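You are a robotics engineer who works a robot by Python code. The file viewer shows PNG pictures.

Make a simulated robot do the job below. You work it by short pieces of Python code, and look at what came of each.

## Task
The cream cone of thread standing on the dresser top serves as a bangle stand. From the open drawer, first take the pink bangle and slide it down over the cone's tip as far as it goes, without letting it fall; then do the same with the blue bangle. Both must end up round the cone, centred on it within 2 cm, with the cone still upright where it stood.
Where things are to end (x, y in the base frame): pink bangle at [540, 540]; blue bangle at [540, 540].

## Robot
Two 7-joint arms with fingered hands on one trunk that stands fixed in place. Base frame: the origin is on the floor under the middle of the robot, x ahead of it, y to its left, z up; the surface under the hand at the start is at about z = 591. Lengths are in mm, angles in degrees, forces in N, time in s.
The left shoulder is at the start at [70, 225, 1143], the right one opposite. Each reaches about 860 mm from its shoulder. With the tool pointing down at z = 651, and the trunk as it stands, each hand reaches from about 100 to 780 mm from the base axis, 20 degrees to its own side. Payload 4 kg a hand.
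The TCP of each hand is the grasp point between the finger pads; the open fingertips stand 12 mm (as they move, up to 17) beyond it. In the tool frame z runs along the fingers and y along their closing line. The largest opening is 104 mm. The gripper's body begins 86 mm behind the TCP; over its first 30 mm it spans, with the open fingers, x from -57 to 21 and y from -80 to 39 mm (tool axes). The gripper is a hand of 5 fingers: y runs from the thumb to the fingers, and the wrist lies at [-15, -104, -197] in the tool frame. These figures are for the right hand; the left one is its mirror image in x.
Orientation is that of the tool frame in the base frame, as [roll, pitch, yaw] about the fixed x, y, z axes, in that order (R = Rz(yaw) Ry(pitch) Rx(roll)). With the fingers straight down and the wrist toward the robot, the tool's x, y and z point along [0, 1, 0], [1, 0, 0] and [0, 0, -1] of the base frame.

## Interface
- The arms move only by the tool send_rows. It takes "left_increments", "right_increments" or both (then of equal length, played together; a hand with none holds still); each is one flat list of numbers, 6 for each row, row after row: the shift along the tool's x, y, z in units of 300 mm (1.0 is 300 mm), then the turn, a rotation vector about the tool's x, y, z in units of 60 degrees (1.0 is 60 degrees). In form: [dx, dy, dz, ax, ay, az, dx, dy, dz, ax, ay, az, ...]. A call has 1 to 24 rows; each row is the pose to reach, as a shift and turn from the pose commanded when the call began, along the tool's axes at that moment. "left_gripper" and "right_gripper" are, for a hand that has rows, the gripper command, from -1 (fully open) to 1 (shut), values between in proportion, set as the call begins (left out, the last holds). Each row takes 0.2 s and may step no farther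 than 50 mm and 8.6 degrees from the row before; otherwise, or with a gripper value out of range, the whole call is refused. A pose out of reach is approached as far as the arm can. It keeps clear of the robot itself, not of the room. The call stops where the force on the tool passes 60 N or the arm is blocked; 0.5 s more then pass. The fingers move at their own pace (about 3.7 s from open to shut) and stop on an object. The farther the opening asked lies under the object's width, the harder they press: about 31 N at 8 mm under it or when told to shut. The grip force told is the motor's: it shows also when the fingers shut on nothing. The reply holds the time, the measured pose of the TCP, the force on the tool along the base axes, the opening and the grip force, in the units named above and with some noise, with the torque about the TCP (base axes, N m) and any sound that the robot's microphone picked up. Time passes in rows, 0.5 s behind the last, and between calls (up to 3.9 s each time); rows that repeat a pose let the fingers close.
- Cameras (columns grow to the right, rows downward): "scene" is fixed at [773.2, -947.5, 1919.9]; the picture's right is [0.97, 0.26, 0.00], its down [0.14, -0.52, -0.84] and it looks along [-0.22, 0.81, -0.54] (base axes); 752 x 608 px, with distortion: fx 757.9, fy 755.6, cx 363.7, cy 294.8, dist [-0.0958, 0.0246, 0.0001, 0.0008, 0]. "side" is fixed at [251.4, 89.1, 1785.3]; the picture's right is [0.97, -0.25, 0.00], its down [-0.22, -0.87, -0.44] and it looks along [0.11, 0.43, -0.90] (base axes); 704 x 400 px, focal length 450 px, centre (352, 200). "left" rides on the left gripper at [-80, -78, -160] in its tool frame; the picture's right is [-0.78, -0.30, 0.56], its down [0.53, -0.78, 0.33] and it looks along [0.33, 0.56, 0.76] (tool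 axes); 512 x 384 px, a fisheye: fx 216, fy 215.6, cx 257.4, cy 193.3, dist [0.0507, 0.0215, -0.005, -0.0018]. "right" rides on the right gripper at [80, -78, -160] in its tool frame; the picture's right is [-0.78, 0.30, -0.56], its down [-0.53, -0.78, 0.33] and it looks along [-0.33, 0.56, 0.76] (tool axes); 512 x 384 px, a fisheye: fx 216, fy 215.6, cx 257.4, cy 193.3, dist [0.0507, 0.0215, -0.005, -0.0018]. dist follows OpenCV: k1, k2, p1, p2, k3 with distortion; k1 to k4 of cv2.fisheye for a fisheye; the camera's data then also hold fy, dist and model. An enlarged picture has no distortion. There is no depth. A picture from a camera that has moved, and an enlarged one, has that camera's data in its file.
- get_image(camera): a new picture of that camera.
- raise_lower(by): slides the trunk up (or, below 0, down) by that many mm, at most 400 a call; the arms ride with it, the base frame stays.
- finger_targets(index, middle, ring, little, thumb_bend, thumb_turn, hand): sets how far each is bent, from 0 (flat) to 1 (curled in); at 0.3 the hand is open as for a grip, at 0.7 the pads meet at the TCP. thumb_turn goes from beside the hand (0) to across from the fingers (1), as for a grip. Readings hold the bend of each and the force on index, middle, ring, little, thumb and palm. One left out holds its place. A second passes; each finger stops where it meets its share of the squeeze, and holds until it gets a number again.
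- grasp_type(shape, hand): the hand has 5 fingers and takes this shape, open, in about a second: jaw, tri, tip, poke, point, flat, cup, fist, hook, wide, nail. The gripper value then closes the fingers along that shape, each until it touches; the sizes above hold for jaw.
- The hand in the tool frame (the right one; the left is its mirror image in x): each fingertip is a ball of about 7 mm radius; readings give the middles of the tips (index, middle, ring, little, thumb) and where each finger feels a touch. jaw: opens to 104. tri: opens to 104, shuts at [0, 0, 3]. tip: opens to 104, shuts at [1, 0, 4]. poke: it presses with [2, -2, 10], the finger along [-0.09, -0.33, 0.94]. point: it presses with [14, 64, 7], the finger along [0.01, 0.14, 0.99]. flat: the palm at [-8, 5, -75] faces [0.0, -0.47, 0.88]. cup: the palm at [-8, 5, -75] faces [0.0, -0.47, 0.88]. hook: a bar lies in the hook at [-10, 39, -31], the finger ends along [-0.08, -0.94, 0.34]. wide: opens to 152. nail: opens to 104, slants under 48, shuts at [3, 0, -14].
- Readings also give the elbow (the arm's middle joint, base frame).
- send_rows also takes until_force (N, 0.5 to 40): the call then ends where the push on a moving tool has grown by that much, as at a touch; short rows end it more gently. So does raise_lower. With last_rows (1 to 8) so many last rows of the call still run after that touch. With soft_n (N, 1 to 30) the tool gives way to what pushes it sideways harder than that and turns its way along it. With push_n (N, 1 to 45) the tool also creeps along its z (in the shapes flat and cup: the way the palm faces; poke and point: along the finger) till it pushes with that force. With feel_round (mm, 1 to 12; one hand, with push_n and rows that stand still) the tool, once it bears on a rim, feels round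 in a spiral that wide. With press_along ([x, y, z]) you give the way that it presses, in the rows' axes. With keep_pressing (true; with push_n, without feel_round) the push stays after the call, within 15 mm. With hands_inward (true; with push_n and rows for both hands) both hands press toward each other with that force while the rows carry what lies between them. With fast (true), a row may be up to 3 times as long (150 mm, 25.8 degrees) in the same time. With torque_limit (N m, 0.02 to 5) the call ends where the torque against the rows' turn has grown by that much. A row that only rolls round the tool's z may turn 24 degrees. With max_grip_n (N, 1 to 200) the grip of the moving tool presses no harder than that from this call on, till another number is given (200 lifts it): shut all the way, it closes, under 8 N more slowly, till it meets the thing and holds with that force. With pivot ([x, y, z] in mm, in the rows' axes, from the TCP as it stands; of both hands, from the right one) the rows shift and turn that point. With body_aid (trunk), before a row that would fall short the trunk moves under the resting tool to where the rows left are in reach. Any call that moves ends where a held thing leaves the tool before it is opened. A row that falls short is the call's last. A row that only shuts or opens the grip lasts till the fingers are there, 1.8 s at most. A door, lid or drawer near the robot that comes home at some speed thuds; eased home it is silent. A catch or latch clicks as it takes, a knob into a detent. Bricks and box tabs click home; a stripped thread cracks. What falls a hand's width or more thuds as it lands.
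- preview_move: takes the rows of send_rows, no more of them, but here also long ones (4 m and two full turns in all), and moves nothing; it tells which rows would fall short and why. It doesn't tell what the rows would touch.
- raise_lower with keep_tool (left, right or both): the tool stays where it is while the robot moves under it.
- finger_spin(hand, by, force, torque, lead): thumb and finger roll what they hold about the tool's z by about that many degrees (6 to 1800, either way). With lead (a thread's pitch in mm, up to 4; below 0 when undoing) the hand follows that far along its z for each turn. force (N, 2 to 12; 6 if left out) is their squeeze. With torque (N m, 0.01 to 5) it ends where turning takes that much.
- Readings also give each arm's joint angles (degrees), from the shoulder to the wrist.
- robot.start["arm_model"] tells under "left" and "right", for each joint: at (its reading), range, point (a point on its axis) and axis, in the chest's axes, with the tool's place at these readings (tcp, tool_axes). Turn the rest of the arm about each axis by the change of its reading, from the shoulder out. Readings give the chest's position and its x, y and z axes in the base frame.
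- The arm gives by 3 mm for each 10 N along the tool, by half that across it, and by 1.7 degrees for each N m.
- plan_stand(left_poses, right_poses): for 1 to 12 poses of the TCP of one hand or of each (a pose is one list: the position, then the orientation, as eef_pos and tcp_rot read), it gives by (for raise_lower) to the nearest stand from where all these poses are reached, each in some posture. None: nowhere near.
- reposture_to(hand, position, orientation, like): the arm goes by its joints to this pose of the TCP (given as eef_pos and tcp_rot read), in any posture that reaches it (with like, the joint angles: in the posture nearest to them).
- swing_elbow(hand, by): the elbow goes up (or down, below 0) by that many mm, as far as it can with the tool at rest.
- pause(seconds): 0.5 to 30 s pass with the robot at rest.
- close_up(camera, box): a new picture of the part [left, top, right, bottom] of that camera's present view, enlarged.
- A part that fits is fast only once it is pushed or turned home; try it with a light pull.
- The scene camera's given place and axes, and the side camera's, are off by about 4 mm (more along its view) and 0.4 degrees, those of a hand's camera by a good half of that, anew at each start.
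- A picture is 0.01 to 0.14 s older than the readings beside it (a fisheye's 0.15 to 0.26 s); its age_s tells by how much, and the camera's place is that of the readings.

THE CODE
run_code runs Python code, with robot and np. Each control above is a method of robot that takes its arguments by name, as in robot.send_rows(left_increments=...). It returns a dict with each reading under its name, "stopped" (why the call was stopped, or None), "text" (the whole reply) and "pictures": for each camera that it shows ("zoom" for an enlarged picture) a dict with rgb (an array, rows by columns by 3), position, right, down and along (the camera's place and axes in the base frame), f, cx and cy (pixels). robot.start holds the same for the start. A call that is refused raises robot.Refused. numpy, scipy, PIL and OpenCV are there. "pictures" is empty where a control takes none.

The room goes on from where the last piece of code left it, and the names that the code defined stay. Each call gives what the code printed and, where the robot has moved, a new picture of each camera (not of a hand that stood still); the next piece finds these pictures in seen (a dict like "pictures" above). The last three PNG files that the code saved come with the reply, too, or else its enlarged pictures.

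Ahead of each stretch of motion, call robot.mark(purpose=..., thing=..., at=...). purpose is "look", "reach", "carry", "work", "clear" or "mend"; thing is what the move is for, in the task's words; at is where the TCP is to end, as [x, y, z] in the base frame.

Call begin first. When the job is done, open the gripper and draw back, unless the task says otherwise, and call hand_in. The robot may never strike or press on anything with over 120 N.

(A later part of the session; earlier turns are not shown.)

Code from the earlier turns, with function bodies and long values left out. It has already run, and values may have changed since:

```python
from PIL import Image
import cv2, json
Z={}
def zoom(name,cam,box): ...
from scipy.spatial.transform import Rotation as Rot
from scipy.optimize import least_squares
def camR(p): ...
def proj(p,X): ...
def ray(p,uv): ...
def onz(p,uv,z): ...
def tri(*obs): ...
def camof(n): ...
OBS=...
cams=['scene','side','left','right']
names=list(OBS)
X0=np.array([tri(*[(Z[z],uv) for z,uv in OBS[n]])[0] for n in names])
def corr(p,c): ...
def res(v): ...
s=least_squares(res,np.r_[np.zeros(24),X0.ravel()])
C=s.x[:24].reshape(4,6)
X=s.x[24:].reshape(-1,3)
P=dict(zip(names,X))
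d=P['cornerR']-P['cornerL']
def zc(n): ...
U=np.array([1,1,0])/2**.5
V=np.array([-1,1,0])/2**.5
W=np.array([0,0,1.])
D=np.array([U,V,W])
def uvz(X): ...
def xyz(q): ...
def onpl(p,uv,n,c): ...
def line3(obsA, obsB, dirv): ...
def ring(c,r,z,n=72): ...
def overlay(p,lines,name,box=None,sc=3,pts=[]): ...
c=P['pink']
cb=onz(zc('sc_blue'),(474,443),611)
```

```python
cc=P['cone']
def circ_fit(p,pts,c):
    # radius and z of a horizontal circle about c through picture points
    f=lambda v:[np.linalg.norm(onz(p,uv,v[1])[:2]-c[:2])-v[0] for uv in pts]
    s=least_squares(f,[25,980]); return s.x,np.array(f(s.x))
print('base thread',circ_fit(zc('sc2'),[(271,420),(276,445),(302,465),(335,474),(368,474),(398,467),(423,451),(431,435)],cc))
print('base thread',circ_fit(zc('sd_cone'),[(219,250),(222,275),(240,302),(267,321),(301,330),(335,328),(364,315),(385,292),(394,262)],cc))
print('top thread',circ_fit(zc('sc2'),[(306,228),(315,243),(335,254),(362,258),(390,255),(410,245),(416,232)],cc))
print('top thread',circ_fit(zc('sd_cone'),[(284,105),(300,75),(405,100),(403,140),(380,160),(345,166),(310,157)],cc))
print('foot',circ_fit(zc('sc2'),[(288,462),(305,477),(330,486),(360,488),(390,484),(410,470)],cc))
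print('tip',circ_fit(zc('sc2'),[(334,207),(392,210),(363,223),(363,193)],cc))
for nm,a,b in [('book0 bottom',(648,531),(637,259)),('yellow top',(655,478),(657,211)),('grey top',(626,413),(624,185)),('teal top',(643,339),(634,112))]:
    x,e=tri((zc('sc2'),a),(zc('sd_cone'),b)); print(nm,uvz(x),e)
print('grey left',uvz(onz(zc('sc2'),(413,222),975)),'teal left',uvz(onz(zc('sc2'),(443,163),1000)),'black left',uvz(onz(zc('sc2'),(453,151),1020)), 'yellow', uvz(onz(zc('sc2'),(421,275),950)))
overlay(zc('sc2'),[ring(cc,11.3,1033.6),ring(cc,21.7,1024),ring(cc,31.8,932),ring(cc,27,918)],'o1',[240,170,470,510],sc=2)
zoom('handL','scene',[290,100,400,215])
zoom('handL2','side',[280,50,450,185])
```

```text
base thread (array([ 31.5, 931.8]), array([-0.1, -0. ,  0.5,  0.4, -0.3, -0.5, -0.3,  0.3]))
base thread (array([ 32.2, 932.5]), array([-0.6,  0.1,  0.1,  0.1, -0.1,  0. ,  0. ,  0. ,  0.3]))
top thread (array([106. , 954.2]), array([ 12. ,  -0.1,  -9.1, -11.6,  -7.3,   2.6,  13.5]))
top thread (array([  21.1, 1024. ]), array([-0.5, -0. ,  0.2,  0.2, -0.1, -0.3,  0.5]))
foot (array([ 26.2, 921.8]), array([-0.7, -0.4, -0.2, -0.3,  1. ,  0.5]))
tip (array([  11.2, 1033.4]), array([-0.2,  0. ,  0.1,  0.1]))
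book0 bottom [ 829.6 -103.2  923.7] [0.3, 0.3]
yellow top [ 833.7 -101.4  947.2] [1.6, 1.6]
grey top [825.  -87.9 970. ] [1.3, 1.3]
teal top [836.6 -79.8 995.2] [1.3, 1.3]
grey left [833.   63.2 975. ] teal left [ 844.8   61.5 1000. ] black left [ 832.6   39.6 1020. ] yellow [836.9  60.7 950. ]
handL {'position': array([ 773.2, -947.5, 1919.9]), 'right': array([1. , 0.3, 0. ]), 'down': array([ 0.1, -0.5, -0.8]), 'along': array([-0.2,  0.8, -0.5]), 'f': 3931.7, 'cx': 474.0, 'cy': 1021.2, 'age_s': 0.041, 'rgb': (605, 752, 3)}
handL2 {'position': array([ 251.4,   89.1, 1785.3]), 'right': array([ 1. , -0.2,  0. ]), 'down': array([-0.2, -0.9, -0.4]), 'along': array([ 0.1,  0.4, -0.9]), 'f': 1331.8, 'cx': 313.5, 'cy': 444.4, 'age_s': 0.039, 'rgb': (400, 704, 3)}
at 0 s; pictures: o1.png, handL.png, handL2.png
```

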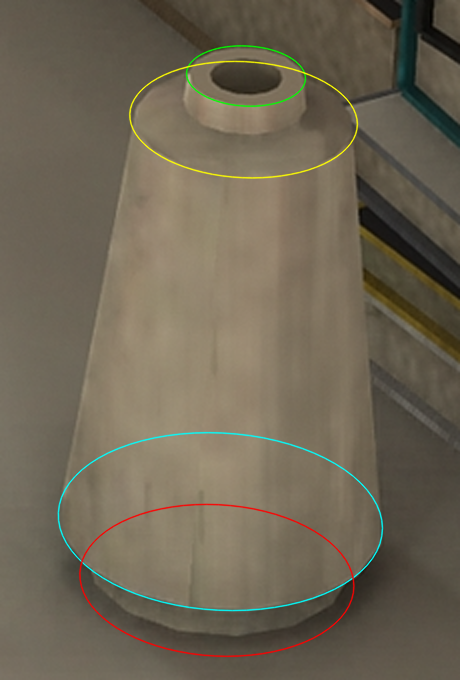

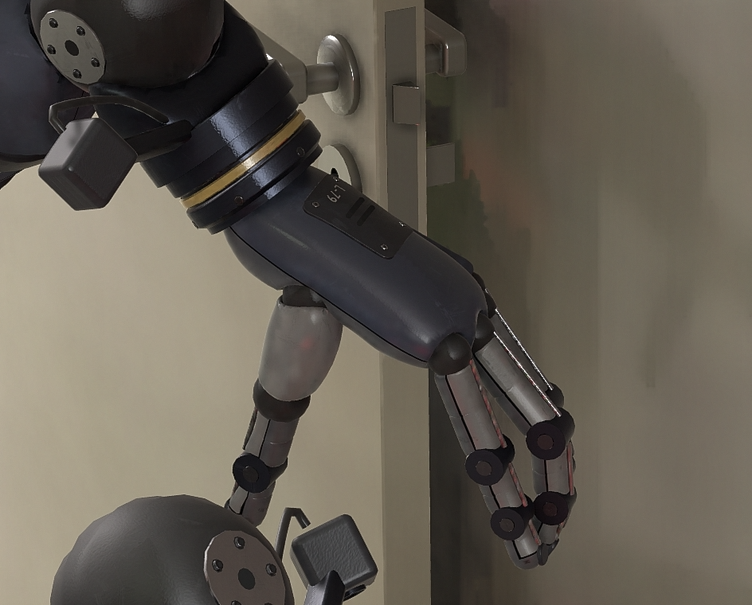

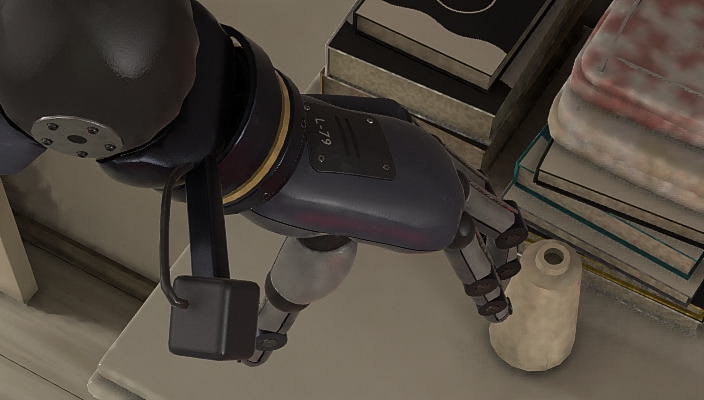

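```python
S=robot.start
def Rrpy(r): return Rot.from_euler('xyz',r,degrees=True).as_matrix()
R0=Rrpy(S['left_tcp_rot']); p0=np.array(S['left_eef_pos'])
def totool(X): return (np.array(X)-p0)@R0
def frtool(q): return np.array(q)@R0.T+p0
for nm,a,b in [('screw1',(332,184),(307,106)),('screw2',(405,223),(370,120)),('screw3',(389,249),(380,166)),('screw4',(316,210),(321,159)),('idx mcp',(449,354),(459,229)),('idx pip',(484,467),(480,288)),('idx dip',(507,525),(491,308)),('mid pip',(545,442),(511,237)),('mid dip',(549,508),(509,269)),('th ip',(248,474),(270,342)),('th mcp',(281,399),(289,290)),('th cmc',(310,290),(327,232)),('cam',(88,163),(213,318))]:
    x,e=tri((zc('handL'),a),(zc('handL2'),b)); print(nm,totool(x),e)
tips=frtool(S['left_fingertips'])
overlay(zc('handL'),[],'o1',sc=1,pts=list(tips)+[frtool([15,-104,-197]),frtool([-80,-78,-160]),frtool([8,5,-75])])
overlay(zc('handL2'),[],'o2',sc=1,pts=list(tips)+[frtool([15,-104,-197]),frtool([-80,-78,-160]),frtool([8,5,-75])])
zoom('L6','left',[120,130,320,330])
```

```text
Traceback (most recent call last):
  File "code10", line 8, in <module>
    x,e=tri((zc('handL'),a),(zc('handL2'),b)); print(nm,totool(x),e)
             ~~^^^^^^^^^
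  File "code7", line 48, in zc
    def zc(n): return corr(Z[n],C[cams.index(camof(n))])
                                             ~~~~~^^^
  File "code7", line 2, in camof
    def camof(n): return {'sc':'scene','sd':'side'}.get(n[:2]) or {'L':'left','R':'right'}[n[0]]
                                                                  ~~~~~~~~~~~~~~~~~~~~~~~~^^^^^^
KeyError: 'h'
at 0 s; pictures: none, as the robot has not moved
```

```python
Z['sc_h']=Z['handL'];Z['sd_h']=Z['handL2']
for nm,a,b in [('screw1',(332,184),(307,106)),('screw2',(405,223),(370,120)),('screw3',(389,249),(380,166)),('screw4',(316,210),(321,159)),('idx mcp',(449,354),(459,229)),('idx pip',(484,467),(480,288)),('idx dip',(507,525),(491,308)),('mid pip',(545,442),(511,237)),('mid dip',(549,508),(509,269)),('th ip',(248,474),(270,342)),('th mcp',(281,399),(289,290)),('th cmc',(310,290),(327,232)),('cam',(88,163),(213,318))]:
    x,e=tri((zc('sc_h'),a),(zc('sd_h'),b)); print(nm,totool(x),e)
tips=frtool(S['left_fingertips'])
overlay(zc('sc_h'),[],'o1',sc=1,pts=list(tips)+[frtool([15,-104,-197]),frtool([-80,-78,-160]),frtool([8,5,-75])])
overlay(zc('sd_h'),[],'o2',sc=1,pts=list(tips)+[frtool([15,-104,-197]),frtool([-80,-78,-160]),frtool([8,5,-75])])
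zoom('L6','left',[120,130,320,330])
```

```text
screw1 [  23.   -24.6 -131. ] [1.2, 1.2]
screw2 [  23.1    2.7 -116.7] [0.7, 0.7]
screw3 [   2.8    1.6 -113.6] [1.3, 1.3]
screw4 [  -0.8  -24.6 -128.8] [0.2, 0.2]
idx mcp [-14.7  31.3 -82.2] [0.2, 0.2]
idx pip [-17.9  45.1 -38. ] [0.6, 0.6]
idx dip [-15.5  53.9 -13.6] [0.3, 0.3]
mid pip [  1.3  64.9 -42.7] [0.0, 0.0]
mid dip [  1.2  67.3 -15.4] [0.7, 0.7]
th ip [-13.  -51.2 -21.9] [0.6, 0.6]
th mcp [ -6.5 -39.6 -51.9] [0.3, 0.3]
th cmc [ -14.4  -24.7 -101.3] [1.1, 1.1]
cam [ -86.9  -82.8 -172.8] [0.4, 0.4]
L6 {'position': array([ 284.5,  323.2, 1399.1]), 'right': array([-0.3, -0.8, -0.6]), 'down': array([-0.8,  0.5, -0.3]), 'along': array([ 0.6,  0.3, -0.8]), 'f': 442.5, 'cx': 363.1, 'cy': 150.3, 'age_s': 0.178, 'rgb': (512, 512, 3)}
at 0 s; pictures: o1.png, o2.png, L6.png
```

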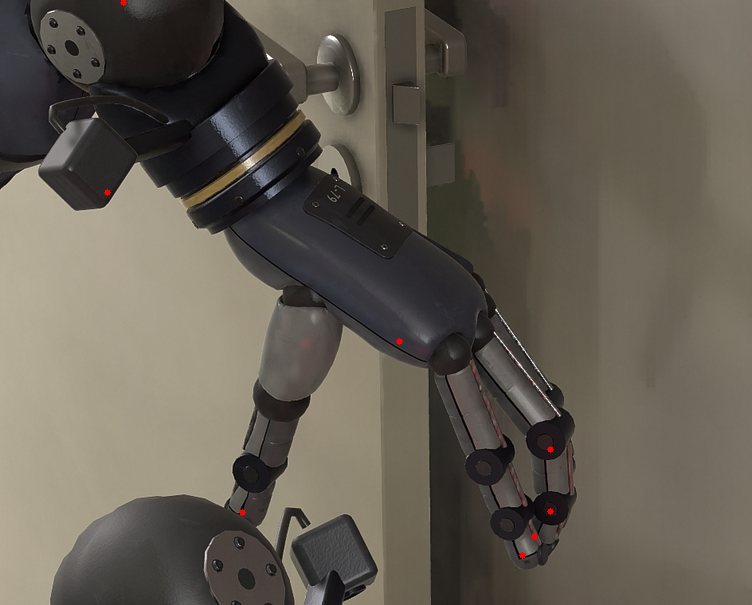

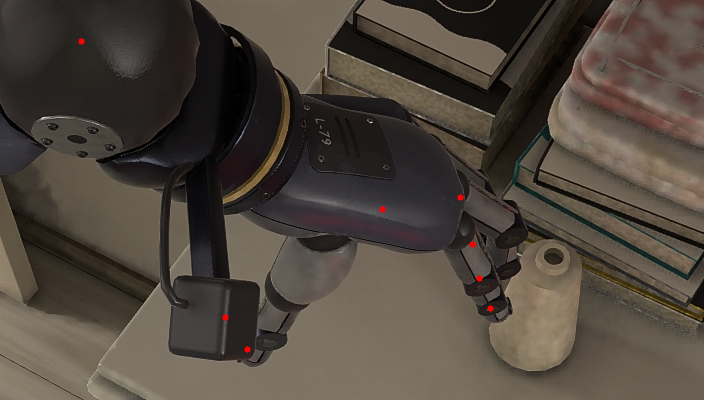

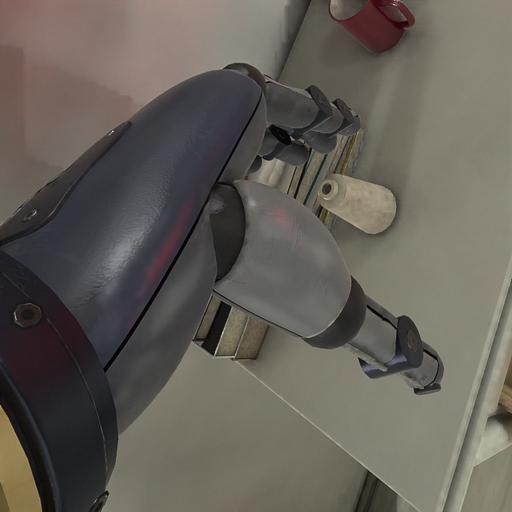

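```python
RR=Rrpy(S['right_tcp_rot']); pR=np.array(S['right_eef_pos'])
for nm,uv,x in [('lit mcp',(494,287),-47),('ring mcp',(545,256),-28),('mid mcp',(585,218),-8),('idx mcp',(588,176),14),('lit pip',(552,408),-55),('lit dip',(592,463),-52),('ring pip',(630,403),-38),('ring dip',(655,483),-37),('palm edge front',(465,305),-55),('palm edge rear',(355,250),-55),('heel',(284,178),-55)]:
    X_=onpl(zc('sc_corner'),uv,RR[:,0],RR[:,0]@pR+x); print(nm,(X_-pR)@RR)
AM=S['arm_model']['left']
q0=np.array(AM['at']); lim=np.array(AM['range']); JP=np.array(AM['point']); JA=np.array(AM['axis']); JA/=np.linalg.norm(JA,axis=1)[:,None]
T0=np.array(AM['tcp']); TA=np.array(AM['tool_axes']).T
def fk(q,cz=1142.2):
    R=np.eye(3); t=np.array([-.4,.1,cz]); pts=[]
    for i in range(7):
        pts.append(R@JP[i]+t)
        Ri=Rot.from_rotvec(JA[i]*np.radians(q[i]-q0[i])).as_matrix()
        t=t+R@(JP[i]-Ri@JP[i]); R=R@Ri
    return R@T0+t,R@TA,np.array(pts)
def Rtool(psi,lean=0,pitch=0):
    # psi: heading of tool y; lean>0: little-finger side down; pitch>0: fingers point forward (+y)
    return Rot.from_euler('z',psi,degrees=True).as_matrix()@np.array([[0,1,0],[1,0,0],[0,0,-1.]])@Rot.from_euler('x',-pitch,degrees=True).as_matrix()@Rot.from_euler('y',-lean,degrees=True).as_matrix()
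print(np.round(Rtool(0,30),2).tolist(),np.round(Rtool(0,0,20),2).tolist())
def ik(p,R,qi,cz=1142.2,w=0.02):
    def f(q):
        a,b,_=fk(q,cz); return np.r_[a-p,200*Rot.from_matrix(b@R.T).as_rotvec(),w*(q-qi)]
    s=least_squares(f,np.clip(qi,lim[:,0]+2.1,lim[:,1]-2.1),bounds=(lim[:,0]+2,lim[:,1]-2))
    return s.x,np.linalg.norm(s.fun[:6])
rng=np.random.default_rng(0)
def sols(p,R,cz,n=14):
    for i in range(n):
        q,e=ik(p,R,q0 if i==0 else rng.uniform(lim[:,0],lim[:,1]),cz)
        if e<1:
            pts=fk(q,cz)[2]; print('  ',i,q,'elbow uvz',uvz(pts[3]),'wrist',uvz(pts[5]))
for nm,p,R in [('pinkA',xyz([473,144,610]),Rtool(203,30)),('pinkB',xyz([473,144,610]),Rtool(58,-30)),('coneA',xyz([763,0,960]),Rtool(115,30)),('coneB',xyz([763,0,960]),Rtool(-20,-30))]:
    print(nm); sols(p,R,1142.2)
```

```text
lit mcp [-47.   18.4 -84.2]
ring mcp [-28.   27.3 -83.3]
mid mcp [ -8.   33.3 -83.8]
idx mcp [ 14.   28.9 -82.8]
lit pip [-55.   36.3 -54.6]
lit dip [-52.   46.6 -36.8]
ring pip [-38.   53.4 -47.8]
ring dip [-37.   60.6 -22.4]
palm edge front [-55.   12.7 -82.7]
palm edge rear [-55.  -16.7 -94.7]
heel [ -55.   -35.5 -113.6]
[[0.0, 1.0, 0.0], [0.87, 0.0, -0.5], [-0.5, 0.0, -0.87]] [[0.0, 0.94, 0.34], [1.0, 0.0, 0.0], [0.0, 0.34, -0.94]]
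pinkA
   0 [  17.9   54.7  -57.7   84.7   67.  -101.6 -120.3] elbow uvz [443.4 241.7 951.1] wrist [528.    1.4 773.4]
   1 [  73.5   47.1 -145.    84.7  -72.3   64.6   61.4] elbow uvz [ 528.2  120.3 1060.4] wrist [528.    1.4 773.4]
   4 [   8.    49.4  -40.5   84.7 -123.   109.2   55.6] elbow uvz [412.1 248.4 922.1] wrist [528.    1.4 773.4]
   5 [ 73.5  -5.6 145.   84.7  37.2  45.   -5.2] elbow uvz [ 413.4 -125.  1033. ] wrist [528.    1.4 773.3]
   6 [ 73.5  -5.6 145.   84.7  37.2  45.   -5.2] elbow uvz [ 413.4 -125.  1033. ] wrist [528.    1.4 773.4]
   9 [  21.3   55.8  -63.    84.7   69.6  -99.4 -119.4] elbow uvz [451.4 238.4 959. ] wrist [528.1   1.4 773.3]
   10 [ 53.5 -21.  110.9  84.7  75.3  67.  -22.7] elbow uvz [ 312.8 -137.2  949.4] wrist [528.    1.4 773.4]
   13 [  70.7   -9.2  139.5   84.7 -134.5  -48.1  169.9] elbow uvz [ 395.2 -133.4 1019.7] wrist [528.    1.5 773.4]
pinkB
   0 [ -9.   54.9 -43.  108.9   2.7 -99.4  97.8] elbow uvz [381.4 307.2 941.4] wrist [390.6  37.  788.3]
   5 [-22.2  -6.8  19.7 108.9 -44.  -73.2  35.7] elbow uvz [109.6 162.6 831.1] wrist [390.6  37.1 788.4]
   6 [  68.3   51.  -145.   108.9   36.8  -82.7  142. ] elbow uvz [ 522.3  148.  1046.8] wrist [390.6  37.  788.3]
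   7 [-14.9 -21.   33.9 108.9 -50.2 -60.8  23.3] elbow uvz [ 86.5  79.1 836.4] wrist [390.6  37.1 788.4]
   10 [-26.5  16.2   1.6 108.9 -30.7 -88.4  55.6] elbow uvz [186.1 262.7 849.9] wrist [390.6  37.  788.4]
   11 [165.8 129.  145.  108.9  -1.7 -99.5  92.5] elbow uvz [358.  312.5 928.3] wrist [390.6  37.  788.3]
   12 [168.  127.2 141.5 108.9   0.3 -99.5  95. ] elbow uvz [368.8 310.4 934.3] wrist [390.5  37.  788.3]
coneA
   0 [  48.8   62.2  -38.6   98.5   25.2 -113.   134. ] elbow uvz [ 505.5  217.2 1045.7] wrist [ 622.5  -59.9 1123.4]
   1 [ -48.3  122.2   28.7   98.5 -115.2   83.3  -16.8] elbow uvz [ 507.2  198.5 1251.8] wrist [ 622.4  -59.9 1123.4]
   2 [  49.    62.3  -38.9   98.6 -154.7  113.   -45.8] elbow uvz [ 505.6  217.5 1046.3] wrist [ 622.4  -59.9 1123.3]
   3 [-64.  113.6  53.   98.5  55.3 -93.6 157.2] elbow uvz [ 514.4  222.1 1196. ] wrist [ 622.5  -60.  1123.4]
   4 [ -41.1  134.5   11.    98.5 -105.2   70.3  -11.9] elbow uvz [ 491.9  155.2 1305.6] wrist [ 622.4  -59.9 1123.3]
   5 [  91.6   70.   -95.3   98.6 -133.9  101.5  -29.3] elbow uvz [ 515.7  231.1 1144.3] wrist [ 622.4  -59.9 1123.3]
   7 [  64.4   67.8  -60.7   98.5   35.5 -108.4  142.4] elbow uvz [ 512.3  228.6 1090.4] wrist [ 622.5  -60.  1123.4]
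   8 [  48.8   62.2  -38.5   98.5   25.1 -113.   134. ] elbow uvz [ 505.4  217.2 1045.5] wrist [ 622.5  -59.9 1123.4]
   9 [-39.8 142.9   2.2  98.5  81.3 -61.4 170. ] elbow uvz [ 478.6  119.8 1332. ] wrist [ 622.7  -60.  1123.6]
   10 [ 110.7  -18.8  119.9   98.5   50.5   21.3 -108.3] elbow uvz [ 357.4 -166.4 1245.6] wrist [ 622.4  -60.  1123.3]
   11 [  81.7   69.9  -82.9   98.5   42.7 -104.   148. ] elbow uvz [ 515.1  231.5 1125.8] wrist [ 622.5  -60.  1123.4]
   12 [  48.8   62.2  -38.6   98.5   25.2 -113.   134. ] elbow uvz [ 505.5  217.2 1045.7] wrist [ 622.5  -59.9 1123.4]
   13 [  46.5   -2.9   34.9   98.5  121.5   90.3 -113.8] elbow uvz [381.8 -71.1 927.1] wrist [ 622.4  -60.  1123.3]
coneB
   0 [ 20.7  79.7 -13.2 101.5  59.2 -58.7 -11.7] elbow uvz [ 465.8  310.3 1090.1] wrist [ 641.2   58.4 1138.4]
   2 [140.9  18.6 145.  101.5 109.9  25.6  13.6] elbow uvz [ 436.9   45.1 1372. ] wrist [ 641.2   58.4 1138.3]
   4 [ 59.3  -1.9  58.4 101.5 162.   98.3  83.2] elbow uvz [417.2 -90.1 982.4] wrist [ 641.2   58.3 1138.4]
   5 [ 84.6 -10.3  85.  101.5 139.5  84.3  58.7] elbow uvz [ 411.4 -149.1 1113. ] wrist [ 641.2   58.4 1138.4]
   6 [ 134.9   85.5 -138.3  101.5   64.6  -46.8   -3.8] elbow uvz [ 467.   314.8 1159.3] wrist [ 641.3   58.4 1138.4]
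   7 [-20.  123.4  -9.4 101.5  69.2 -17.6  19. ] elbow uvz [ 460.6  249.7 1303.5] wrist [ 641.3   58.4 1138.4]
   8 [ 121.5   -0.5  123.9  101.5  -62.4  -52.1 -148.1] elbow uvz [ 421.   -83.4 1305.3] wrist [ 641.2   58.4 1138.3]
   9 [-29.  145.  -23.  101.5 -52.8  -7.4 160.2] elbow uvz [ 448.8  145.9 1366. ] wrist [ 641.3   58.6 1138.3]
   10 [  26.3   82.5  -21.2  101.5 -119.4   56.2  170. ] elbow uvz [ 466.4  313.  1105.5] wrist [ 641.4   58.4 1138.4]
   11 [  26.6   82.6  -21.6  101.4 -119.3   56.1  170. ] elbow uvz [ 466.4  313.1 1106.1] wrist [ 641.5   58.5 1138.4]
at 0 s; pictures: none, as the robot has not moved
```

```python
from scipy.interpolate import PchipInterpolator
last=S
def pose(r=None):
    r=r or last; return np.array(r['left_eef_pos'],float),Rrpy(r['left_tcp_rot'])
def angs(R):
    f=lambda v:Rot.from_matrix(Rtool(*v)@R.T).as_rotvec()
    return least_squares(f,[np.degrees(np.arctan2(R[1,1],R[0,1])),0,0]).x
def state(pt=(0,0,0)):
    p,R=pose(); return np.r_[uvz(p+R@np.array(pt,float)),angs(R)]
def plan(wps,pt=(0,0,0),vmax=45,amax=7.8,nmin=2,ease=0.25):
    # wps: [u,v,z,psi,lean,pitch] of tool point pt
    pt=np.array(pt,float); Wp=np.array([state(pt)]+[list(w) for w in wps],float)
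    seg=[max(np.linalg.norm(b[:3]-a[:3])/vmax,np.linalg.norm(b[3:]-a[3:])/amax,1e-3) for a,b in zip(Wp,Wp[1:])]
    t=np.r_[0,np.cumsum(seg)]; f=PchipInterpolator(t,Wp)
    def at(s):
        w=f(s); R=Rtool(*w[3:]); return xyz(w[:3])-R@pt,R
    ss=np.linspace(0,t[-1],400); PP=[at(s) for s in ss]
    L=np.r_[0,np.cumsum([max(np.linalg.norm(b[0]-a[0])/vmax,np.degrees(Rot.from_matrix(b[1]@a[1].T).magnitude())/amax) for a,b in zip(PP,PP[1:])])]
    n=max(nmin,int(np.ceil(L[-1]/(1-ease))))
    x=np.linspace(0,1,1001); vel=np.minimum(1,np.minimum(x,1-x)/max(ease,1e-6)); cs=np.cumsum(vel); cs/=cs[-1]
    return [at(np.interp(np.interp((i+1)/n,x,cs)*L[-1],L,ss)) for i in range(n)]
def rows(poses):
    p,R=pose(); out=[]
    for a,b in poses: out+=list((a-p)@R/300)+list(np.degrees(Rot.from_matrix(R.T@b).as_rotvec())/60)
    return [float(x) for x in out]
BOX={'side wall':([327,188,580],[800,198,705]),'front':([308,-550,580],[329,200,738]),'front in':([327,-550,580],[340,198,705]),
 'upper':([607,-560,733],[1100,240,900]),'rail':([624,-560,708],[1100,240,740]),'mold':([568,-630,888],[1100,280,906]),'top':([581,-630,900],[1100,275,922]),
 'knob':([576,10,798],[608,44,832]),'cups':([340,-225,590],[383,184,657]),'books':([826,-105,920],[1050,65,1090]),'books2':([838,75,920],[1080,260,1060]),'or':([436,-330,590],[512,-38,612])}
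def cap(a,b,r,n=5): return [list(np.array(a)+(np.array(b)-a)*t)+[r] for t in np.linspace(0,1,n)]
HS=[[15,-104,-197,48],[-87,-83,-173,25],[-60,-95,-190,10]]+cap([15,-80,-165],[15,-55,-132],35)+cap([-20,-70,-155],[-80,-80,-170],10)
for x in(-8,8,25,42): HS+=cap([x,-35,-116],[x,20,-87],17)
FING=cap([-14,31,-82],[-9,46,-38],11)+cap([-9,46,-38],[-7,54,-13],10)+[[-6,58,3,7]]+cap([8,34,-83],[10,64,-42],11)+cap([10,64,-42],[11,66,-15],10)+[[11,58,4,7]]+cap([28,28,-83],[29,54,-48],11)+cap([29,54,-48],[29,61,-22],10)+[[28.6,60,0,7]]+cap([47,18,-84],[46,47,-37],10)+[[43,56,-20,7]]
THUMB=cap([-10,-25,-101],[-5,-38,-60],16)+cap([-5,-40,-52],[-3,-52,-21],11)+[[0,-59,2,8]]
def clear(poses,sp=None):
    sp=np.array(sp or HS+FING+THUMB,float); best={}
    for i,(p,R) in enumerate(poses):
        c=uvz(sp[:,:3]@R.T+p)
        for k,(lo,hi) in BOX.items():
            d=np.linalg.norm(np.maximum(0,np.maximum(np.array(lo)-c,c-hi)),axis=1)-sp[:,3]; j=d.argmin()
            if k not in best or d[j]<best[k][0]: best[k]=(round(float(d[j]),1),i,sp[j,:3].round().tolist())
    print({k:v for k,v in best.items() if v[0]<40})
def show(r):
    global last; last=r
    print('stopped',r['stopped'],'t',r['time_s'],'state',state())
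    print('\n'.join(l for l in r['text'].split('\n') if not l.startswith('right_') and not l.startswith('chest axes')))
    print('elbow uvz',uvz(r['left_elbow']))
GP=(1.5,0,7)
ps=plan([[468,100,980,32,-16,0],[470,138,780,45,-25,0],[473.5,143,660,45,-25,0]],GP)
print(len(ps)); clear(ps)
R=Rtool(45,-25); clear([(xyz([473.5,144,605])-R@np.array(GP),R)])
R=Rtool(-30,-25); clear([(xyz([763,2,z])-R@np.array(GP),R) for z in(955,1000,1050)])
print(robot.preview_move(left_increments=rows(ps+[(ps[-1][0]-[0,0,56],ps[-1][1])]))['text'])
```

```text
18
{'side wall': (11.8, 17, [43.0, 56.0, -20.0]), 'mold': (23.4, 10, [11.0, 66.0, -15.0]), 'top': (36.8, 10, [11.0, 66.0, -15.0]), 'cups': (24.2, 17, [0.0, -59.0, 2.0])}
{'side wall': (10.8, 0, [43.0, 56.0, -20.0]), 'front': (22.4, 0, [15.0, -104.0, -197.0]), 'front in': (31.7, 0, [-87.0, -83.0, -173.0]), 'cups': (23.5, 0, [0.0, -59.0, 2.0])}
{'top': (26.5, 0, [-6.0, 58.0, 3.0]), 'books': (16.2, 1, [43.0, 56.0, -20.0])}
left hand would fall short: row 6, 7, 8, 9, 10, 11, 12, 13, 14, 15, 16, 17, 18, 19 (row 6: joint 4 at its end (1 is at the shoulder); short by 12.0 mm and 1.0 degrees; another posture of the arm reaches the last pose; with body_aid the robot looks for a place from which the rows are in reach)
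left fingertips at the last pose, as now bent (base frame): [[281.0, 471.0, 604.0], [271.0, 483.0, 610.0], [262.0, 493.0, 621.0], [256.0, 495.0, 645.0], [195.0, 392.0, 608.0]]
at 0 s; pictures: scene, side
```

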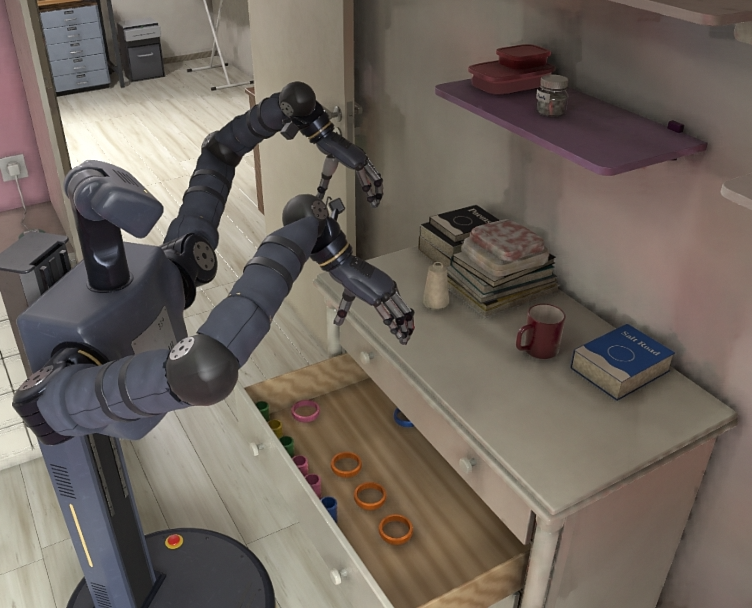

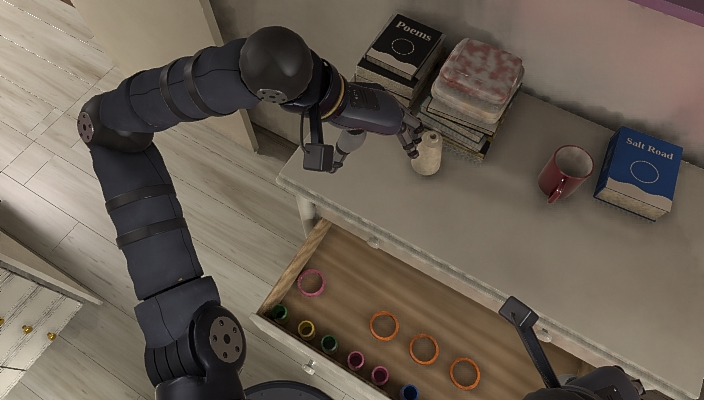

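```python
for a in(144,140,135,130):
    q=q0.copy();q[3]=a;pp=fk(q)[2];print(a,np.linalg.norm(pp[5]-pp[1]))
def simarm(ps,q=None,every=3):
    q=np.array(last['left_joint angles']) if q is None else q; cz=last['chest position'][2]
    for i,(p,R) in enumerate(ps):
        q,e=ik(p,R,q,cz); pp=fk(q,cz)[2]
        if i%every==every-1 or i==len(ps)-1 or e>1: print('  ',i,q,'e%.0f'%e,'elb',uvz(pp[3]),'wr',uvz(pp[5]))
    return q
def prev(ps): print(robot.preview_move(left_increments=rows(ps))['text'].split('\n')[0])
cands={'a':[[485,160,1030,-15,-12,0],[480,170,880,-5,-20,0],[470,135,740,35,-25,0],[473.5,143,660,45,-25,0]],
'b':[[480,-50,1060,15,-15,0],[478,-50,900,20,-22,0],[470,100,730,40,-25,0],[473.5,143,660,45,-25,0]],
'c':[[500,110,1040,-30,0,0],[500,120,880,-25,0,0],[475,130,740,25,-20,0],[473.5,143,660,45,-25,0]]}
for k,w in cands.items():
    ps=plan(w,GP); print(k,len(ps)); clear(ps); ps2=ps+[(ps[-1][0]-[0,0,56],ps[-1][1])]; simarm(ps2)
    prev(ps2[-24:])
```

```text
144 236.64183421609343
140 257.23090345345406
135 282.53981354373457
130 307.3247417577472
a 22
{'side wall': (11.8, 21, [43.0, 56.0, -20.0]), 'mold': (23.2, 12, [43.0, 56.0, -20.0]), 'top': (35.2, 11, [43.0, 56.0, -20.0]), 'cups': (24.2, 21, [0.0, -59.0, 2.0])}
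   2 [ 43.3 100.9   8.4 114.8 107.4 -98.   22.3] e0 elb [ 415.4  360.1 1203.4] wr [ 469.7  139.1 1414.9]
   5 [ 81.2 123.8 -41.4 128.2 115.8 -80.7  -0.7] e0 elb [ 288.4  427.9 1183.7] wr [ 439.2  203.5 1336.7]
   8 [ 93.9 142.3 -72.4 142.  102.7 -66.  -18. ] e3 elb [ 185.5  439.6 1131.3] wr [ 406.7  237.8 1214.5]
   9 [ 98.6 144.3 -84.5 142.   94.6 -63.3 -20.9] e17 elb [ 176.2  437.  1106. ] wr [ 412.2  245.9 1171.8]
   10 [ 72.3 145.  -90.6 142.   89.1 -33.  -18.8] e26 elb [ 179.2  429.8 1220.7] wr [ 412.2  248.  1124.9]
   11 [  84.1  143.7 -106.   142.    67.3  -35.2   -7.5] e32 elb [ 177.9  438.5 1163.2] wr [ 403.9  244.5 1074.9]
   12 [ 100.   145.  -121.4  142.    47.   -44.3    3.1] e37 elb [ 171.8  433.8 1086.8] wr [ 395.9  225.8 1031.5]
   13 [ 111.3  145.  -133.4  142.    30.2  -54.3   14.5] e42 elb [ 181.4  421.3 1034.5] wr [ 392.5  195.7 1002.4]
   14 [ 122.1  145.  -145.   142.    16.3  -67.    23.8] e40 elb [196.9 402.3 988.4] wr [389.5 158.6 982.1]
   15 [ 123.1  145.  -145.   142.    17.1  -70.9   29.2] e45 elb [198.8 400.4 984.7] wr [391.5 156.6 983.8]
   16 [ 122.2  145.  -145.   142.    17.3  -72.8   35.6] e59 elb [197.2 402.  987.7] wr [389.9 158.3 982.4]
   17 [ 121.   145.  -145.   140.    18.5  -71.8   40.5] e78 elb [194.8 404.4 992.6] wr [393.3 166.2 972.9]
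   18 [ 121.2  145.  -145.   136.    21.   -69.7   41.7] e93 elb [195.2 404.  991.8] wr [405.  177.2 958.6]
   19 [ 121.5  145.  -145.   133.    22.9  -68.1   42. ] e104 elb [195.8 403.4 990.6] wr [413.3 185.6 948.4]
   20 [ 121.7  145.  -145.   131.2   24.   -67.3   42. ] e110 elb [196.2 402.9 989.7] wr [418.3 190.8 942.4]
   21 [ 121.8  145.  -145.   130.7   24.4  -67.    42. ] e112 elb [196.4 402.7 989.3] wr [419.9 192.5 940.5]
   22 [ 122.7  145.  -145.   122.7   31.3  -60.5   36. ] e145 elb [198.  401.1 986.2] wr [438.8 218.7 913.7]
left hand would fall short: row 10, 11, 12, 13, 14, 15, 16, 17, 18, 19, 20, 21, 22, 23 (row 10: joint 4 at its end (1 is at the shoulder); short by 33.0 mm and 3.0 degrees; another posture of the arm reaches the last pose; with body_aid the robot looks for a place from which the rows are in reach)
b 21
{'side wall': (11.8, 20, [43.0, 56.0, -20.0]), 'mold': (19.5, 11, [29.0, 61.0, -22.0]), 'top': (32.0, 10, [29.0, 60.0, 0.0]), 'knob': (29.6, 13, [11.0, 66.0, -15.0]), 'cups': (24.2, 20, [0.0, -59.0, 2.0])}
   2 [ 26.4 113.9  15.4 118.1 109.  -84.7  33.2] e0 elb [ 388.4  353.1 1275.2] wr [ 451.3   81.1 1411.4]
   5 [ 10.3 127.   19.4 135.9  98.5 -73.   62. ] e0 elb [ 379.1  306.1 1346.2] wr [ 387.8   -3.5 1321.4]
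   7 [ -9.5 134.7  23.1 142.   85.2 -70.7  83.7] e7 elb [ 410.6  231.5 1373.6] wr [ 373.8  -45.8 1238.4]
   8 [-22.8 134.9  27.1 142.   77.6 -74.5  91.7] e14 elb [ 445.9  193.4 1356.2] wr [ 376.1  -63.  1195.3]
   9 [-36.9 134.7  31.3 142.   68.7 -79.8  99.6] e16 elb [ 480.2  159.3 1323.4] wr [ 373.1  -73.7 1148. ]
   10 [-49.9 135.4  33.6 142.   59.4 -84.7 107.7] e11 elb [ 505.2  129.5 1286. ] wr [ 365.   -75.9 1099.8]
   11 [-59.6 135.7  32.6 142.   51.4 -88.3 115.7] e4 elb [ 520.2  112.5 1251.2] wr [ 357.6  -66.7 1056.3]
   12 [-64.  136.8  26.7 142.   46.3 -88.3 123.9] e2 elb [ 525.5  102.5 1234.5] wr [ 355.4  -47.6 1022.2]
   14 [-64.  145.    5.6 141.3  38.2 -75.5 144.1] e12 elb [ 519.4   64.  1243.4] wr [367.1   6.6 978.8]
   15 [-64.  137.4  -0.  139.5  32.3 -72.2 143. ] e27 elb [ 526.6  107.1 1230.9] wr [383.   37.7 964.3]
   16 [-64.  116.8  -0.  137.   22.8 -74.9 130.1] e39 elb [ 517.1  217.5 1189.6] wr [391.7  74.  944.2]
   17 [-64.  102.3   0.  134.3  15.  -74.6 120.9] e47 elb [ 486.9  287.1 1155.2] wr [393.  101.6 924.3]
   18 [-64.   93.5   0.  132.   10.  -73.2 115.5] e52 elb [ 459.9  323.9 1133.2] wr [392.  119.8 909. ]
   20 [-26.8  59.4 -25.8 124.1  -4.8 -93.5  88. ] e0 elb [361.3 352.3 977.7] wr [369.1  68.8 850.8]
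   21 [-23.4  53.1 -30.5 113.4  -9.8 -87.4  88.1] e0 elb [343.5 339.  946.1] wr [369.1  68.8 794.8]
left hand would fall short: row 9, 10, 11, 12, 13, 14, 15, 16, 17, 18, 19, 20, 21, 22 (row 9: joint 4 at its end (1 is at the shoulder); short by 45.0 mm and 2.0 degrees; another posture of the arm reaches the last pose; with body_aid the robot looks for a place from which the rows are in reach)
c 25
{'side wall': (11.8, 24, [43.0, 56.0, -20.0]), 'mold': (1.6, 12, [46.0, 47.0, -37.0]), 'top': (13.1, 11, [46.0, 47.0, -37.0]), 'cups': (24.2, 24, [0.0, -59.0, 2.0])}
   2 [ 37.4 103.   11.4 113.  109.7 -94.2  20.9] e0 elb [ 412.4  359.1 1216.3] wr [ 479.5  131.9 1417.2]
   5 [ 73.8 116.5 -38.3 121.5 122.  -79.6  -6.1] e0 elb [ 331.5  412.  1195.5] wr [ 483.6  184.  1341.7]
   8 [ 81.9 128.5 -70.8 130.2 119.6 -63.6 -29.6] e0 elb [ 266.5  433.6 1175.6] wr [ 485.6  217.  1215. ]
   11 [ 79.1 128.4 -98.2 132.  103.4 -39.6 -32.3] e0 elb [ 267.9  433.4 1175.4] wr [ 476.8  222.8 1083. ]
   14 [ 100.8  134.8 -128.6  140.6   44.5  -42.    13.2] e0 elb [ 229.4  435.4 1088.4] wr [ 408.7  193.9 1010.6]
   15 [ 109.8  138.9 -137.5  142.    31.5  -49.7   20.1] e4 elb [ 212.9  426.6 1047.4] wr [393.2 179.2 994.4]
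   16 [ 109.3  133.7 -145.   142.    15.4  -53.5   38.5] e9 elb [ 240.1  426.9 1054.2] wr [382.8 162.3 976. ]
   17 [  90.8  108.8 -145.   142.    -2.8  -63.9   79.6] e8 elb [ 364.5  400.6 1124.7] wr [369.8 138.5 958. ]
   20 [  74.7   76.  -142.8  133.     6.6  -88.1  118.8] e0 elb [ 491.9  274.9 1102.9] wr [359.9  86.9 893.7]
   23 [  68.4   67.5 -139.1  124.7   15.8  -89.2  128.7] e0 elb [ 507.2  234.8 1077.2] wr [368.3  69.8 853.5]
   25 [  60.1   59.1 -137.5  113.4   16.5  -84.5  134.8] e0 elb [ 509.3  199.4 1039.4] wr [369.1  68.8 794.8]
every row is in reach
at 0 s; pictures: scene, side
```

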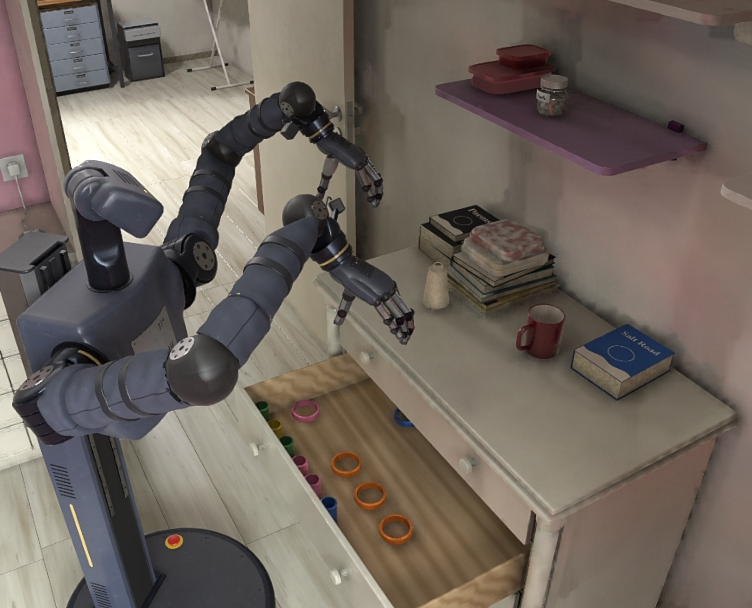

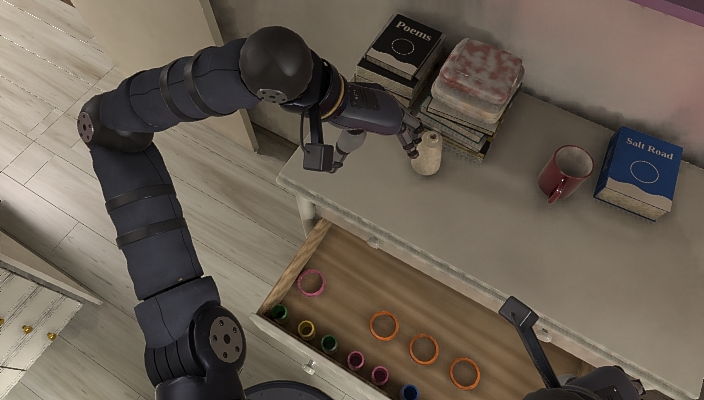

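```python
for a in(2,10,15,20,30,40,50):
    q=q0.copy();q[3]=a;pp=fk(q)[2];print(a,round(np.linalg.norm(pp[5]-pp[1])),end='; ')
print()
import copy
for up in(160,):
    q=q0.copy()
    for z in np.linspace(0,up,9): q,e=ik(p0,R0,q,1142.2+z)
    fake={'left_eef_pos':S['left_eef_pos'],'left_tcp_rot':S['left_tcp_rot'],'left_joint angles':q,'chest position':[0,0,1142.2+up]}
    last=fake; print(up,q)
    def fakego(w,pt=GP,sp=None):
        global last
        ps=plan(w,pt); print('rows',len(ps)); clear(ps,sp); q=simarm(ps)
        last=dict(last); last.update({'left_eef_pos':ps[-1][0],'left_tcp_rot':Rot.from_matrix(ps[-1][1]).as_euler('xyz',degrees=True),'left_joint angles':q})
    fakego([[535,50,1080,0,-3,0],[485,80,950,10,-8,0],[470,135,760,40,-22,0],[473.5,143,660,45,-25,0]])
    fakego([[473.5,143,605,45,-25,0]])
    fakego([[472,135,740,42,-25,0],[495,60,950,0,-12,0],[640,15,1075,-25,-22,0],[763,2,1065,-30,-25,0]])
    fakego([[640,0,1070,-20,-15,0],[485,0,950,10,-5,0],[490,0,760,40,0,0],[560,0,665,45,0,8]])
    fakego([[690,0,630,45,0,18],[690,0,605,45,0,18]],(-6,58,3))
last=S
```

```text
2 641; 10 641; 15 640; 20 637; 30 629; 40 615; 50 597; 
160 [ 58.7 113.2 -36.9 131.   98.5 -66.3  27.6]
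rows 19
{'side wall': (11.8, 18, [43.0, 56.0, -20.0]), 'mold': (19.1, 10, [29.0, 60.0, 0.0]), 'top': (30.0, 10, [29.0, 61.0, -22.0]), 'cups': (24.2, 18, [0.0, -59.0, 2.0])}
   2 [ 58.5 115.9 -45.8 134.5  92.9 -58.2  28.6] e0 elb [ 348.3  398.3 1382.9] wr [ 476.7  115.7 1397.4]
   5 [ 55.3 116.6 -69.6 140.2  63.9 -41.6  40.9] e0 elb [ 349.5  397.8 1382.6] wr [ 463.1  125.8 1284.5]
   7 [ 57.  112.1 -90.7 142.   32.3 -40.5  62.5] e10 elb [ 366.8  394.2 1359.6] wr [ 434.2  132.8 1205.8]
   8 [  58.3  107.6 -102.8  142.    14.   -45.5   77.4] e12 elb [ 384.1  387.  1341.3] wr [ 411.8  133.  1164.7]
   11 [  49.    82.8 -116.4  132.5   -4.9  -77.   111.2] e0 elb [ 465.4  312.4 1256.8] wr [ 361.4  105.1 1050.2]
   14 [  39.    61.7 -114.8  107.8    6.5  -83.   126.4] e0 elb [ 479.6  236.9 1163. ] wr [362.4  76.  924.4]
   17 [  34.1   52.  -113.7   91.2   10.   -77.5  129.2] e0 elb [ 465.6  204.3 1117.7] wr [368.7  69.1 855.3]
   18 [  33.8   51.4 -113.7   90.    10.2  -77.   129.3] e0 elb [ 464.2  202.2 1114.8] wr [369.1  68.8 850.8]
rows 2
{'side wall': (11.8, 1, [43.0, 56.0, -20.0]), 'front': (22.4, 1, [15.0, -104.0, -197.0]), 'front in': (31.7, 1, [-87.0, -83.0, -173.0]), 'cups': (23.5, 1, [0.0, -59.0, 2.0])}
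   1 [  29.4   43.2 -113.2   74.7   10.6  -70.1  130.9] e0 elb [ 441.3  177.3 1077.8] wr [369.1  68.8 795.8]
rows 22
{'side wall': (11.8, 0, [43.0, 56.0, -20.0]), 'front': (25.8, 0, [15.0, -104.0, -197.0]), 'front in': (33.6, 0, [-87.0, -83.0, -173.0]), 'mold': (13.5, 9, [29.0, 60.0, 0.0]), 'top': (24.6, 10, [29.0, 60.0, 0.0]), 'cups': (22.6, 2, [0.0, -59.0, 2.0]), 'books': (19.6, 21, [29.0, 60.0, 0.0])}
   2 [  32.3   48.7 -113.6   85.4   10.   -75.   129.9] e0 elb [ 457.6  194.  1102.4] wr [367.9  68.6 832.7]
   5 [  40.7   62.9 -114.1  111.2    8.1  -86.2  123.1] e0 elb [ 482.5  239.2 1170.7] wr [363.2  66.4 941.6]
   8 [  49.3   82.9 -113.9  133.8   -4.2  -77.2  104.4] e0 elb [ 465.9  312.  1257.8] wr [ 364.3   94.5 1060.6]
   11 [  54.6  102.2 -100.3  142.     8.8  -49.3   73.3] e4 elb [ 408.6  371.5 1328.6] wr [ 406.2  113.8 1155. ]
   12 [ 54.6 105.9 -89.5 142.   24.1 -44.4  56.5] e3 elb [ 395.6  379.  1343.6] wr [ 429.5  109.4 1193.1]
   14 [ 54.9 106.2 -72.6 134.7  50.8 -41.7  25.5] e0 elb [ 395.7  378.  1349.7] wr [ 486.9   97.9 1250.8]
   17 [ 56.1  95.1 -65.  111.   72.2 -40.3 -10.7] e0 elb [ 438.5  346.6 1315.6] wr [ 601.8   87.  1266. ]
   20 [ 57.1  87.7 -63.9  96.7  79.4 -40.4 -25.3] e0 elb [ 462.7  320.6 1292.8] wr [ 660.6   83.9 1256.8]
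   21 [ 57.2  87.2 -63.9  95.7  79.8 -40.5 -26.1] e0 elb [ 464.3  318.6 1291.3] wr [ 664.4   83.7 1255.9]
rows 20
{'upper': (-9.5, 19, [10.0, 56.0, -52.0]), 'rail': (-5.4, 19, [10.0, 65.0, -28.0]), 'mold': (6.0, 11, [29.0, 61.0, -22.0]), 'top': (18.8, 11, [29.0, 61.0, -22.0]), 'knob': (9.6, 14, [10.0, 64.0, -42.0]), 'books': (23.7, 0, [29.0, 60.0, 0.0])}
   2 [ 56.9  90.9 -64.2 103.7  77.3 -41.9 -16.2] e0 elb [ 452.6  332.4 1302.6] wr [ 632.4   82.1 1263.2]
   5 [ 56.6  99.4 -67.2 126.1  63.7 -46.   19.3] e0 elb [ 422.3  360.4 1328.6] wr [ 530.5   75.7 1267. ]
   8 [ 50.5  95.9 -80.7 142.   28.6 -55.8  68.6] e5 elb [ 435.4  349.7 1313.8] wr [ 425.6   62.6 1195.5]
   9 [ 45.3  90.4 -84.6 142.   16.5 -62.1  83.8] e3 elb [ 451.4  333.4 1291.2] wr [ 402.    56.6 1159.1]
   11 [ 37.7  79.  -88.8 132.9   4.9 -69.7 104.8] e0 elb [ 470.4  300.3 1237.3] wr [ 390.4   42.9 1082.9]
   14 [ 28.5  61.5 -90.  109.2  -1.3 -71.  125.5] e0 elb [ 465.5  249.1 1148.4] wr [388.3  21.  952.2]
   17 [ 26.4  51.3 -89.7  86.7  -7.1 -64.7 132.2] e0 elb [ 451.4  213.3 1103.8] wr [420.3  13.7 867.8]
   19 [ 26.3  49.4 -89.7  81.9  -8.6 -63.1 133.4] e0 elb [ 448.1  205.6 1096. ] wr [428.2  13.4 852.8]
rows 4
{'upper': (-17.0, 1, [-8.0, 20.0, -87.0]), 'rail': (-11.0, 0, [10.0, 56.0, -52.0]), 'knob': (22.5, 0, [42.0, 6.0, -94.0])}
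   2 [ 25.4  34.1 -90.9  45.9 -20.8 -51.  146.1] e0 elb [ 413.4  143.  1045.3] wr [473.6  20.9 766. ]
   3 [ 24.7  28.1 -91.6  34.2 -23.1 -46.1 150.2] e0 elb [ 394.   119.  1029.1] wr [473.6  20.9 745.3]
at 0 s; pictures: none, as the robot has not moved
```

```python
last=S
def mark(purpose,thing,ps): robot.mark(purpose=purpose,thing=thing,at=[round(float(x),1) for x in ps[-1][0]])
WPa=[[520,60,1090,8,-6,-8],[472,100,940,20,-13,-14],[470,135,760,40,-22,-4],[473.5,143,655,45,-25,0]]
mark('reach','pink bangle',plan(WPa,GP))
show(robot.raise_lower(by=160,keep_tool='left'))
ps=plan(WPa,GP); print(len(ps)); clear(ps); simarm(ps); prev(ps+[(ps[-1][0]-[0,0,52],ps[-1][1])])
```

```text
stopped None t 5.9 state [ 542.    28.6 1240.1   -0.     0.     0. ]
time_s: 5.9
left_eef_pos: [363.0, 403.5, 1240.1]
left_tcp_rot: [-180.0, 0.0, 90.0]
left_contact_force: [0.2, -0.5, -0.5]
left_moment: [-0.02, 0.02, -0.01]
left_gripper_width: 104.0
left_grip_force: 0.0
left_shape: jaw
left_bend: [0.3, 0.3, 0.3, 0.3, 0.3, 0.97]
left_finger forces: [0.0, 0.0, 0.1, 0.0, 0.0, 0.0]
left_fingertips: [[-6.3, 58.3, 2.9], [11.4, 58.4, 3.2], [28.6, 60.3, 0.0], [43.4, 56.5, -19.8], [0.0, -59.2, 1.8]]
left_joint angles: [63.5, 110.9, -39.6, 130.9, 97.2, -69.4, 28.0]
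left_elbow: [-17.8, 537.7, 1364.0]
trunk travel left (down, up): [-798.0, 142.0]
chest position: [-0.4, -0.3, 1300.5]
elbow uvz [ 367.6  392.8 1364. ]
18
{'side wall': (11.8, 17, [43.0, 56.0, -20.0]), 'mold': (18.4, 10, [29.0, 61.0, -22.0]), 'top': (30.2, 9, [29.0, 61.0, -22.0]), 'cups': (23.6, 17, [0.0, -59.0, 2.0])}
   2 [ 61.2 113.  -45.8 134.9  91.  -65.3  32. ] e0 elb [ 360.1  395.6 1368.5] wr [ 473.5  107.9 1398.7]
   5 [ 52.4 111.7 -62.7 142.   65.4 -59.7  50.2] e3 elb [ 374.7  386.4 1372.2] wr [ 454.5   97.4 1290.7]
   6 [ 47.6 108.8 -67.4 142.   57.1 -59.8  57.2] e9 elb [ 390.6  377.7 1366.2] wr [ 449.8   94.6 1252.7]
   7 [ 42.2 105.  -71.9 142.   47.1 -61.   66.1] e11 elb [ 408.4  367.4 1354.5] wr [ 438.2   92.5 1212.7]
   8 [ 37.4 100.1 -77.6 142.   33.8 -64.4  77.4] e4 elb [ 426.1  356.3 1334. ] wr [ 417.4   92.  1170.8]
   11 [ 25.8  79.5 -88.1 126.5   9.  -77.4 104.5] e0 elb [ 459.9  311.9 1229.3] wr [ 384.5   86.2 1029.6]
   14 [ 19.4  60.  -90.3 100.7   3.3 -80.3 116.6] e0 elb [ 445.7  262.1 1128.4] wr [370.3  72.7 893.9]
   17 [ 17.9  53.  -90.6  89.1   2.5 -77.8 118.8] e0 elb [ 432.3  241.3 1096.3] wr [369.1  68.8 845.8]
left hand would fall short: row 8 (row 8: joint 4 at its end (1 is at the shoulder); short by 34.0 mm and 3.0 degrees; another posture of the arm reaches the last pose; with body_aid the robot looks for a place from which the rows are in reach)
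at 6 s; pictures: scene, right, side
```

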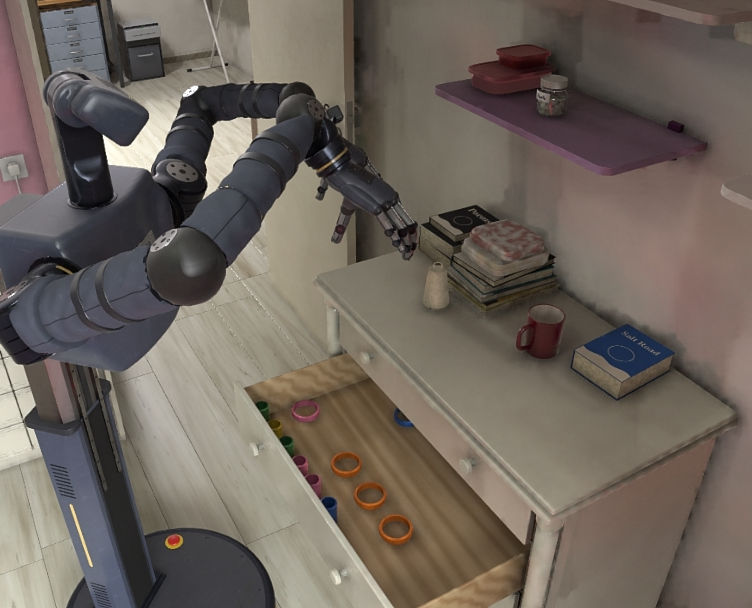

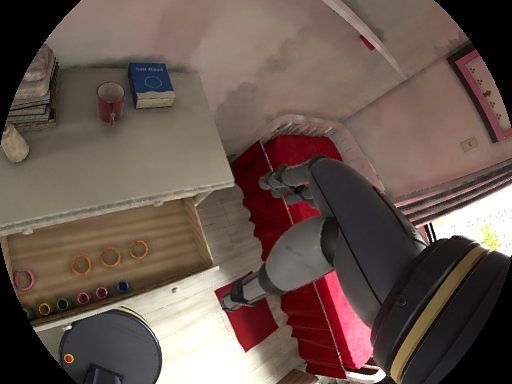

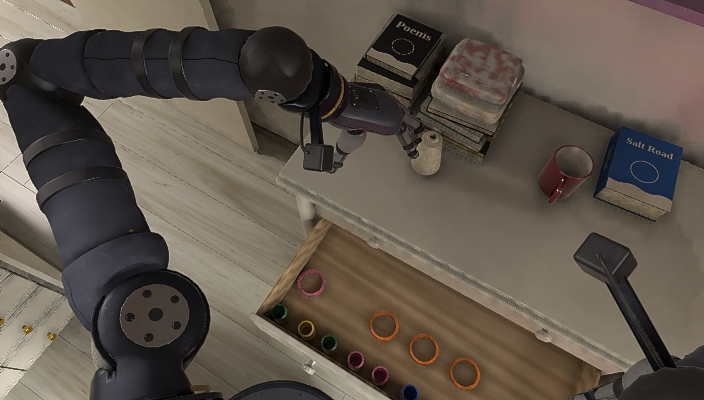

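```python
def wd(ps):
    sh=np.array(last['chest position'])+[69.8,224.8,0]
    print('wrist dist',[int(np.linalg.norm(p+R@[15,-104,-197]-sh)) for p,R in ps])
WPa=[[532,60,1090,3,-5,-12],[474,100,950,12,-11,-21],[466,132,780,36,-21,-7],[473.5,143,655,45,-25,0]]
ps=plan(WPa,GP,vmax=40); print(len(ps)); clear(ps); wd(ps); prev(ps+[(ps[-1][0]-[0,0,52],ps[-1][1])])
```

```text
21
{'side wall': (11.8, 20, [43.0, 56.0, -20.0]), 'mold': (18.0, 11, [29.0, 61.0, -22.0]), 'top': (30.7, 11, [29.0, 61.0, -22.0]), 'cups': (23.6, 20, [0.0, -59.0, 2.0])}
wrist dist [302, 300, 296, 290, 284, 279, 275, 267, 260, 258, 268, 280, 297, 323, 355, 391, 424, 450, 469, 480, 484]
every row is in reach
at 6 s; pictures: scene, side
```

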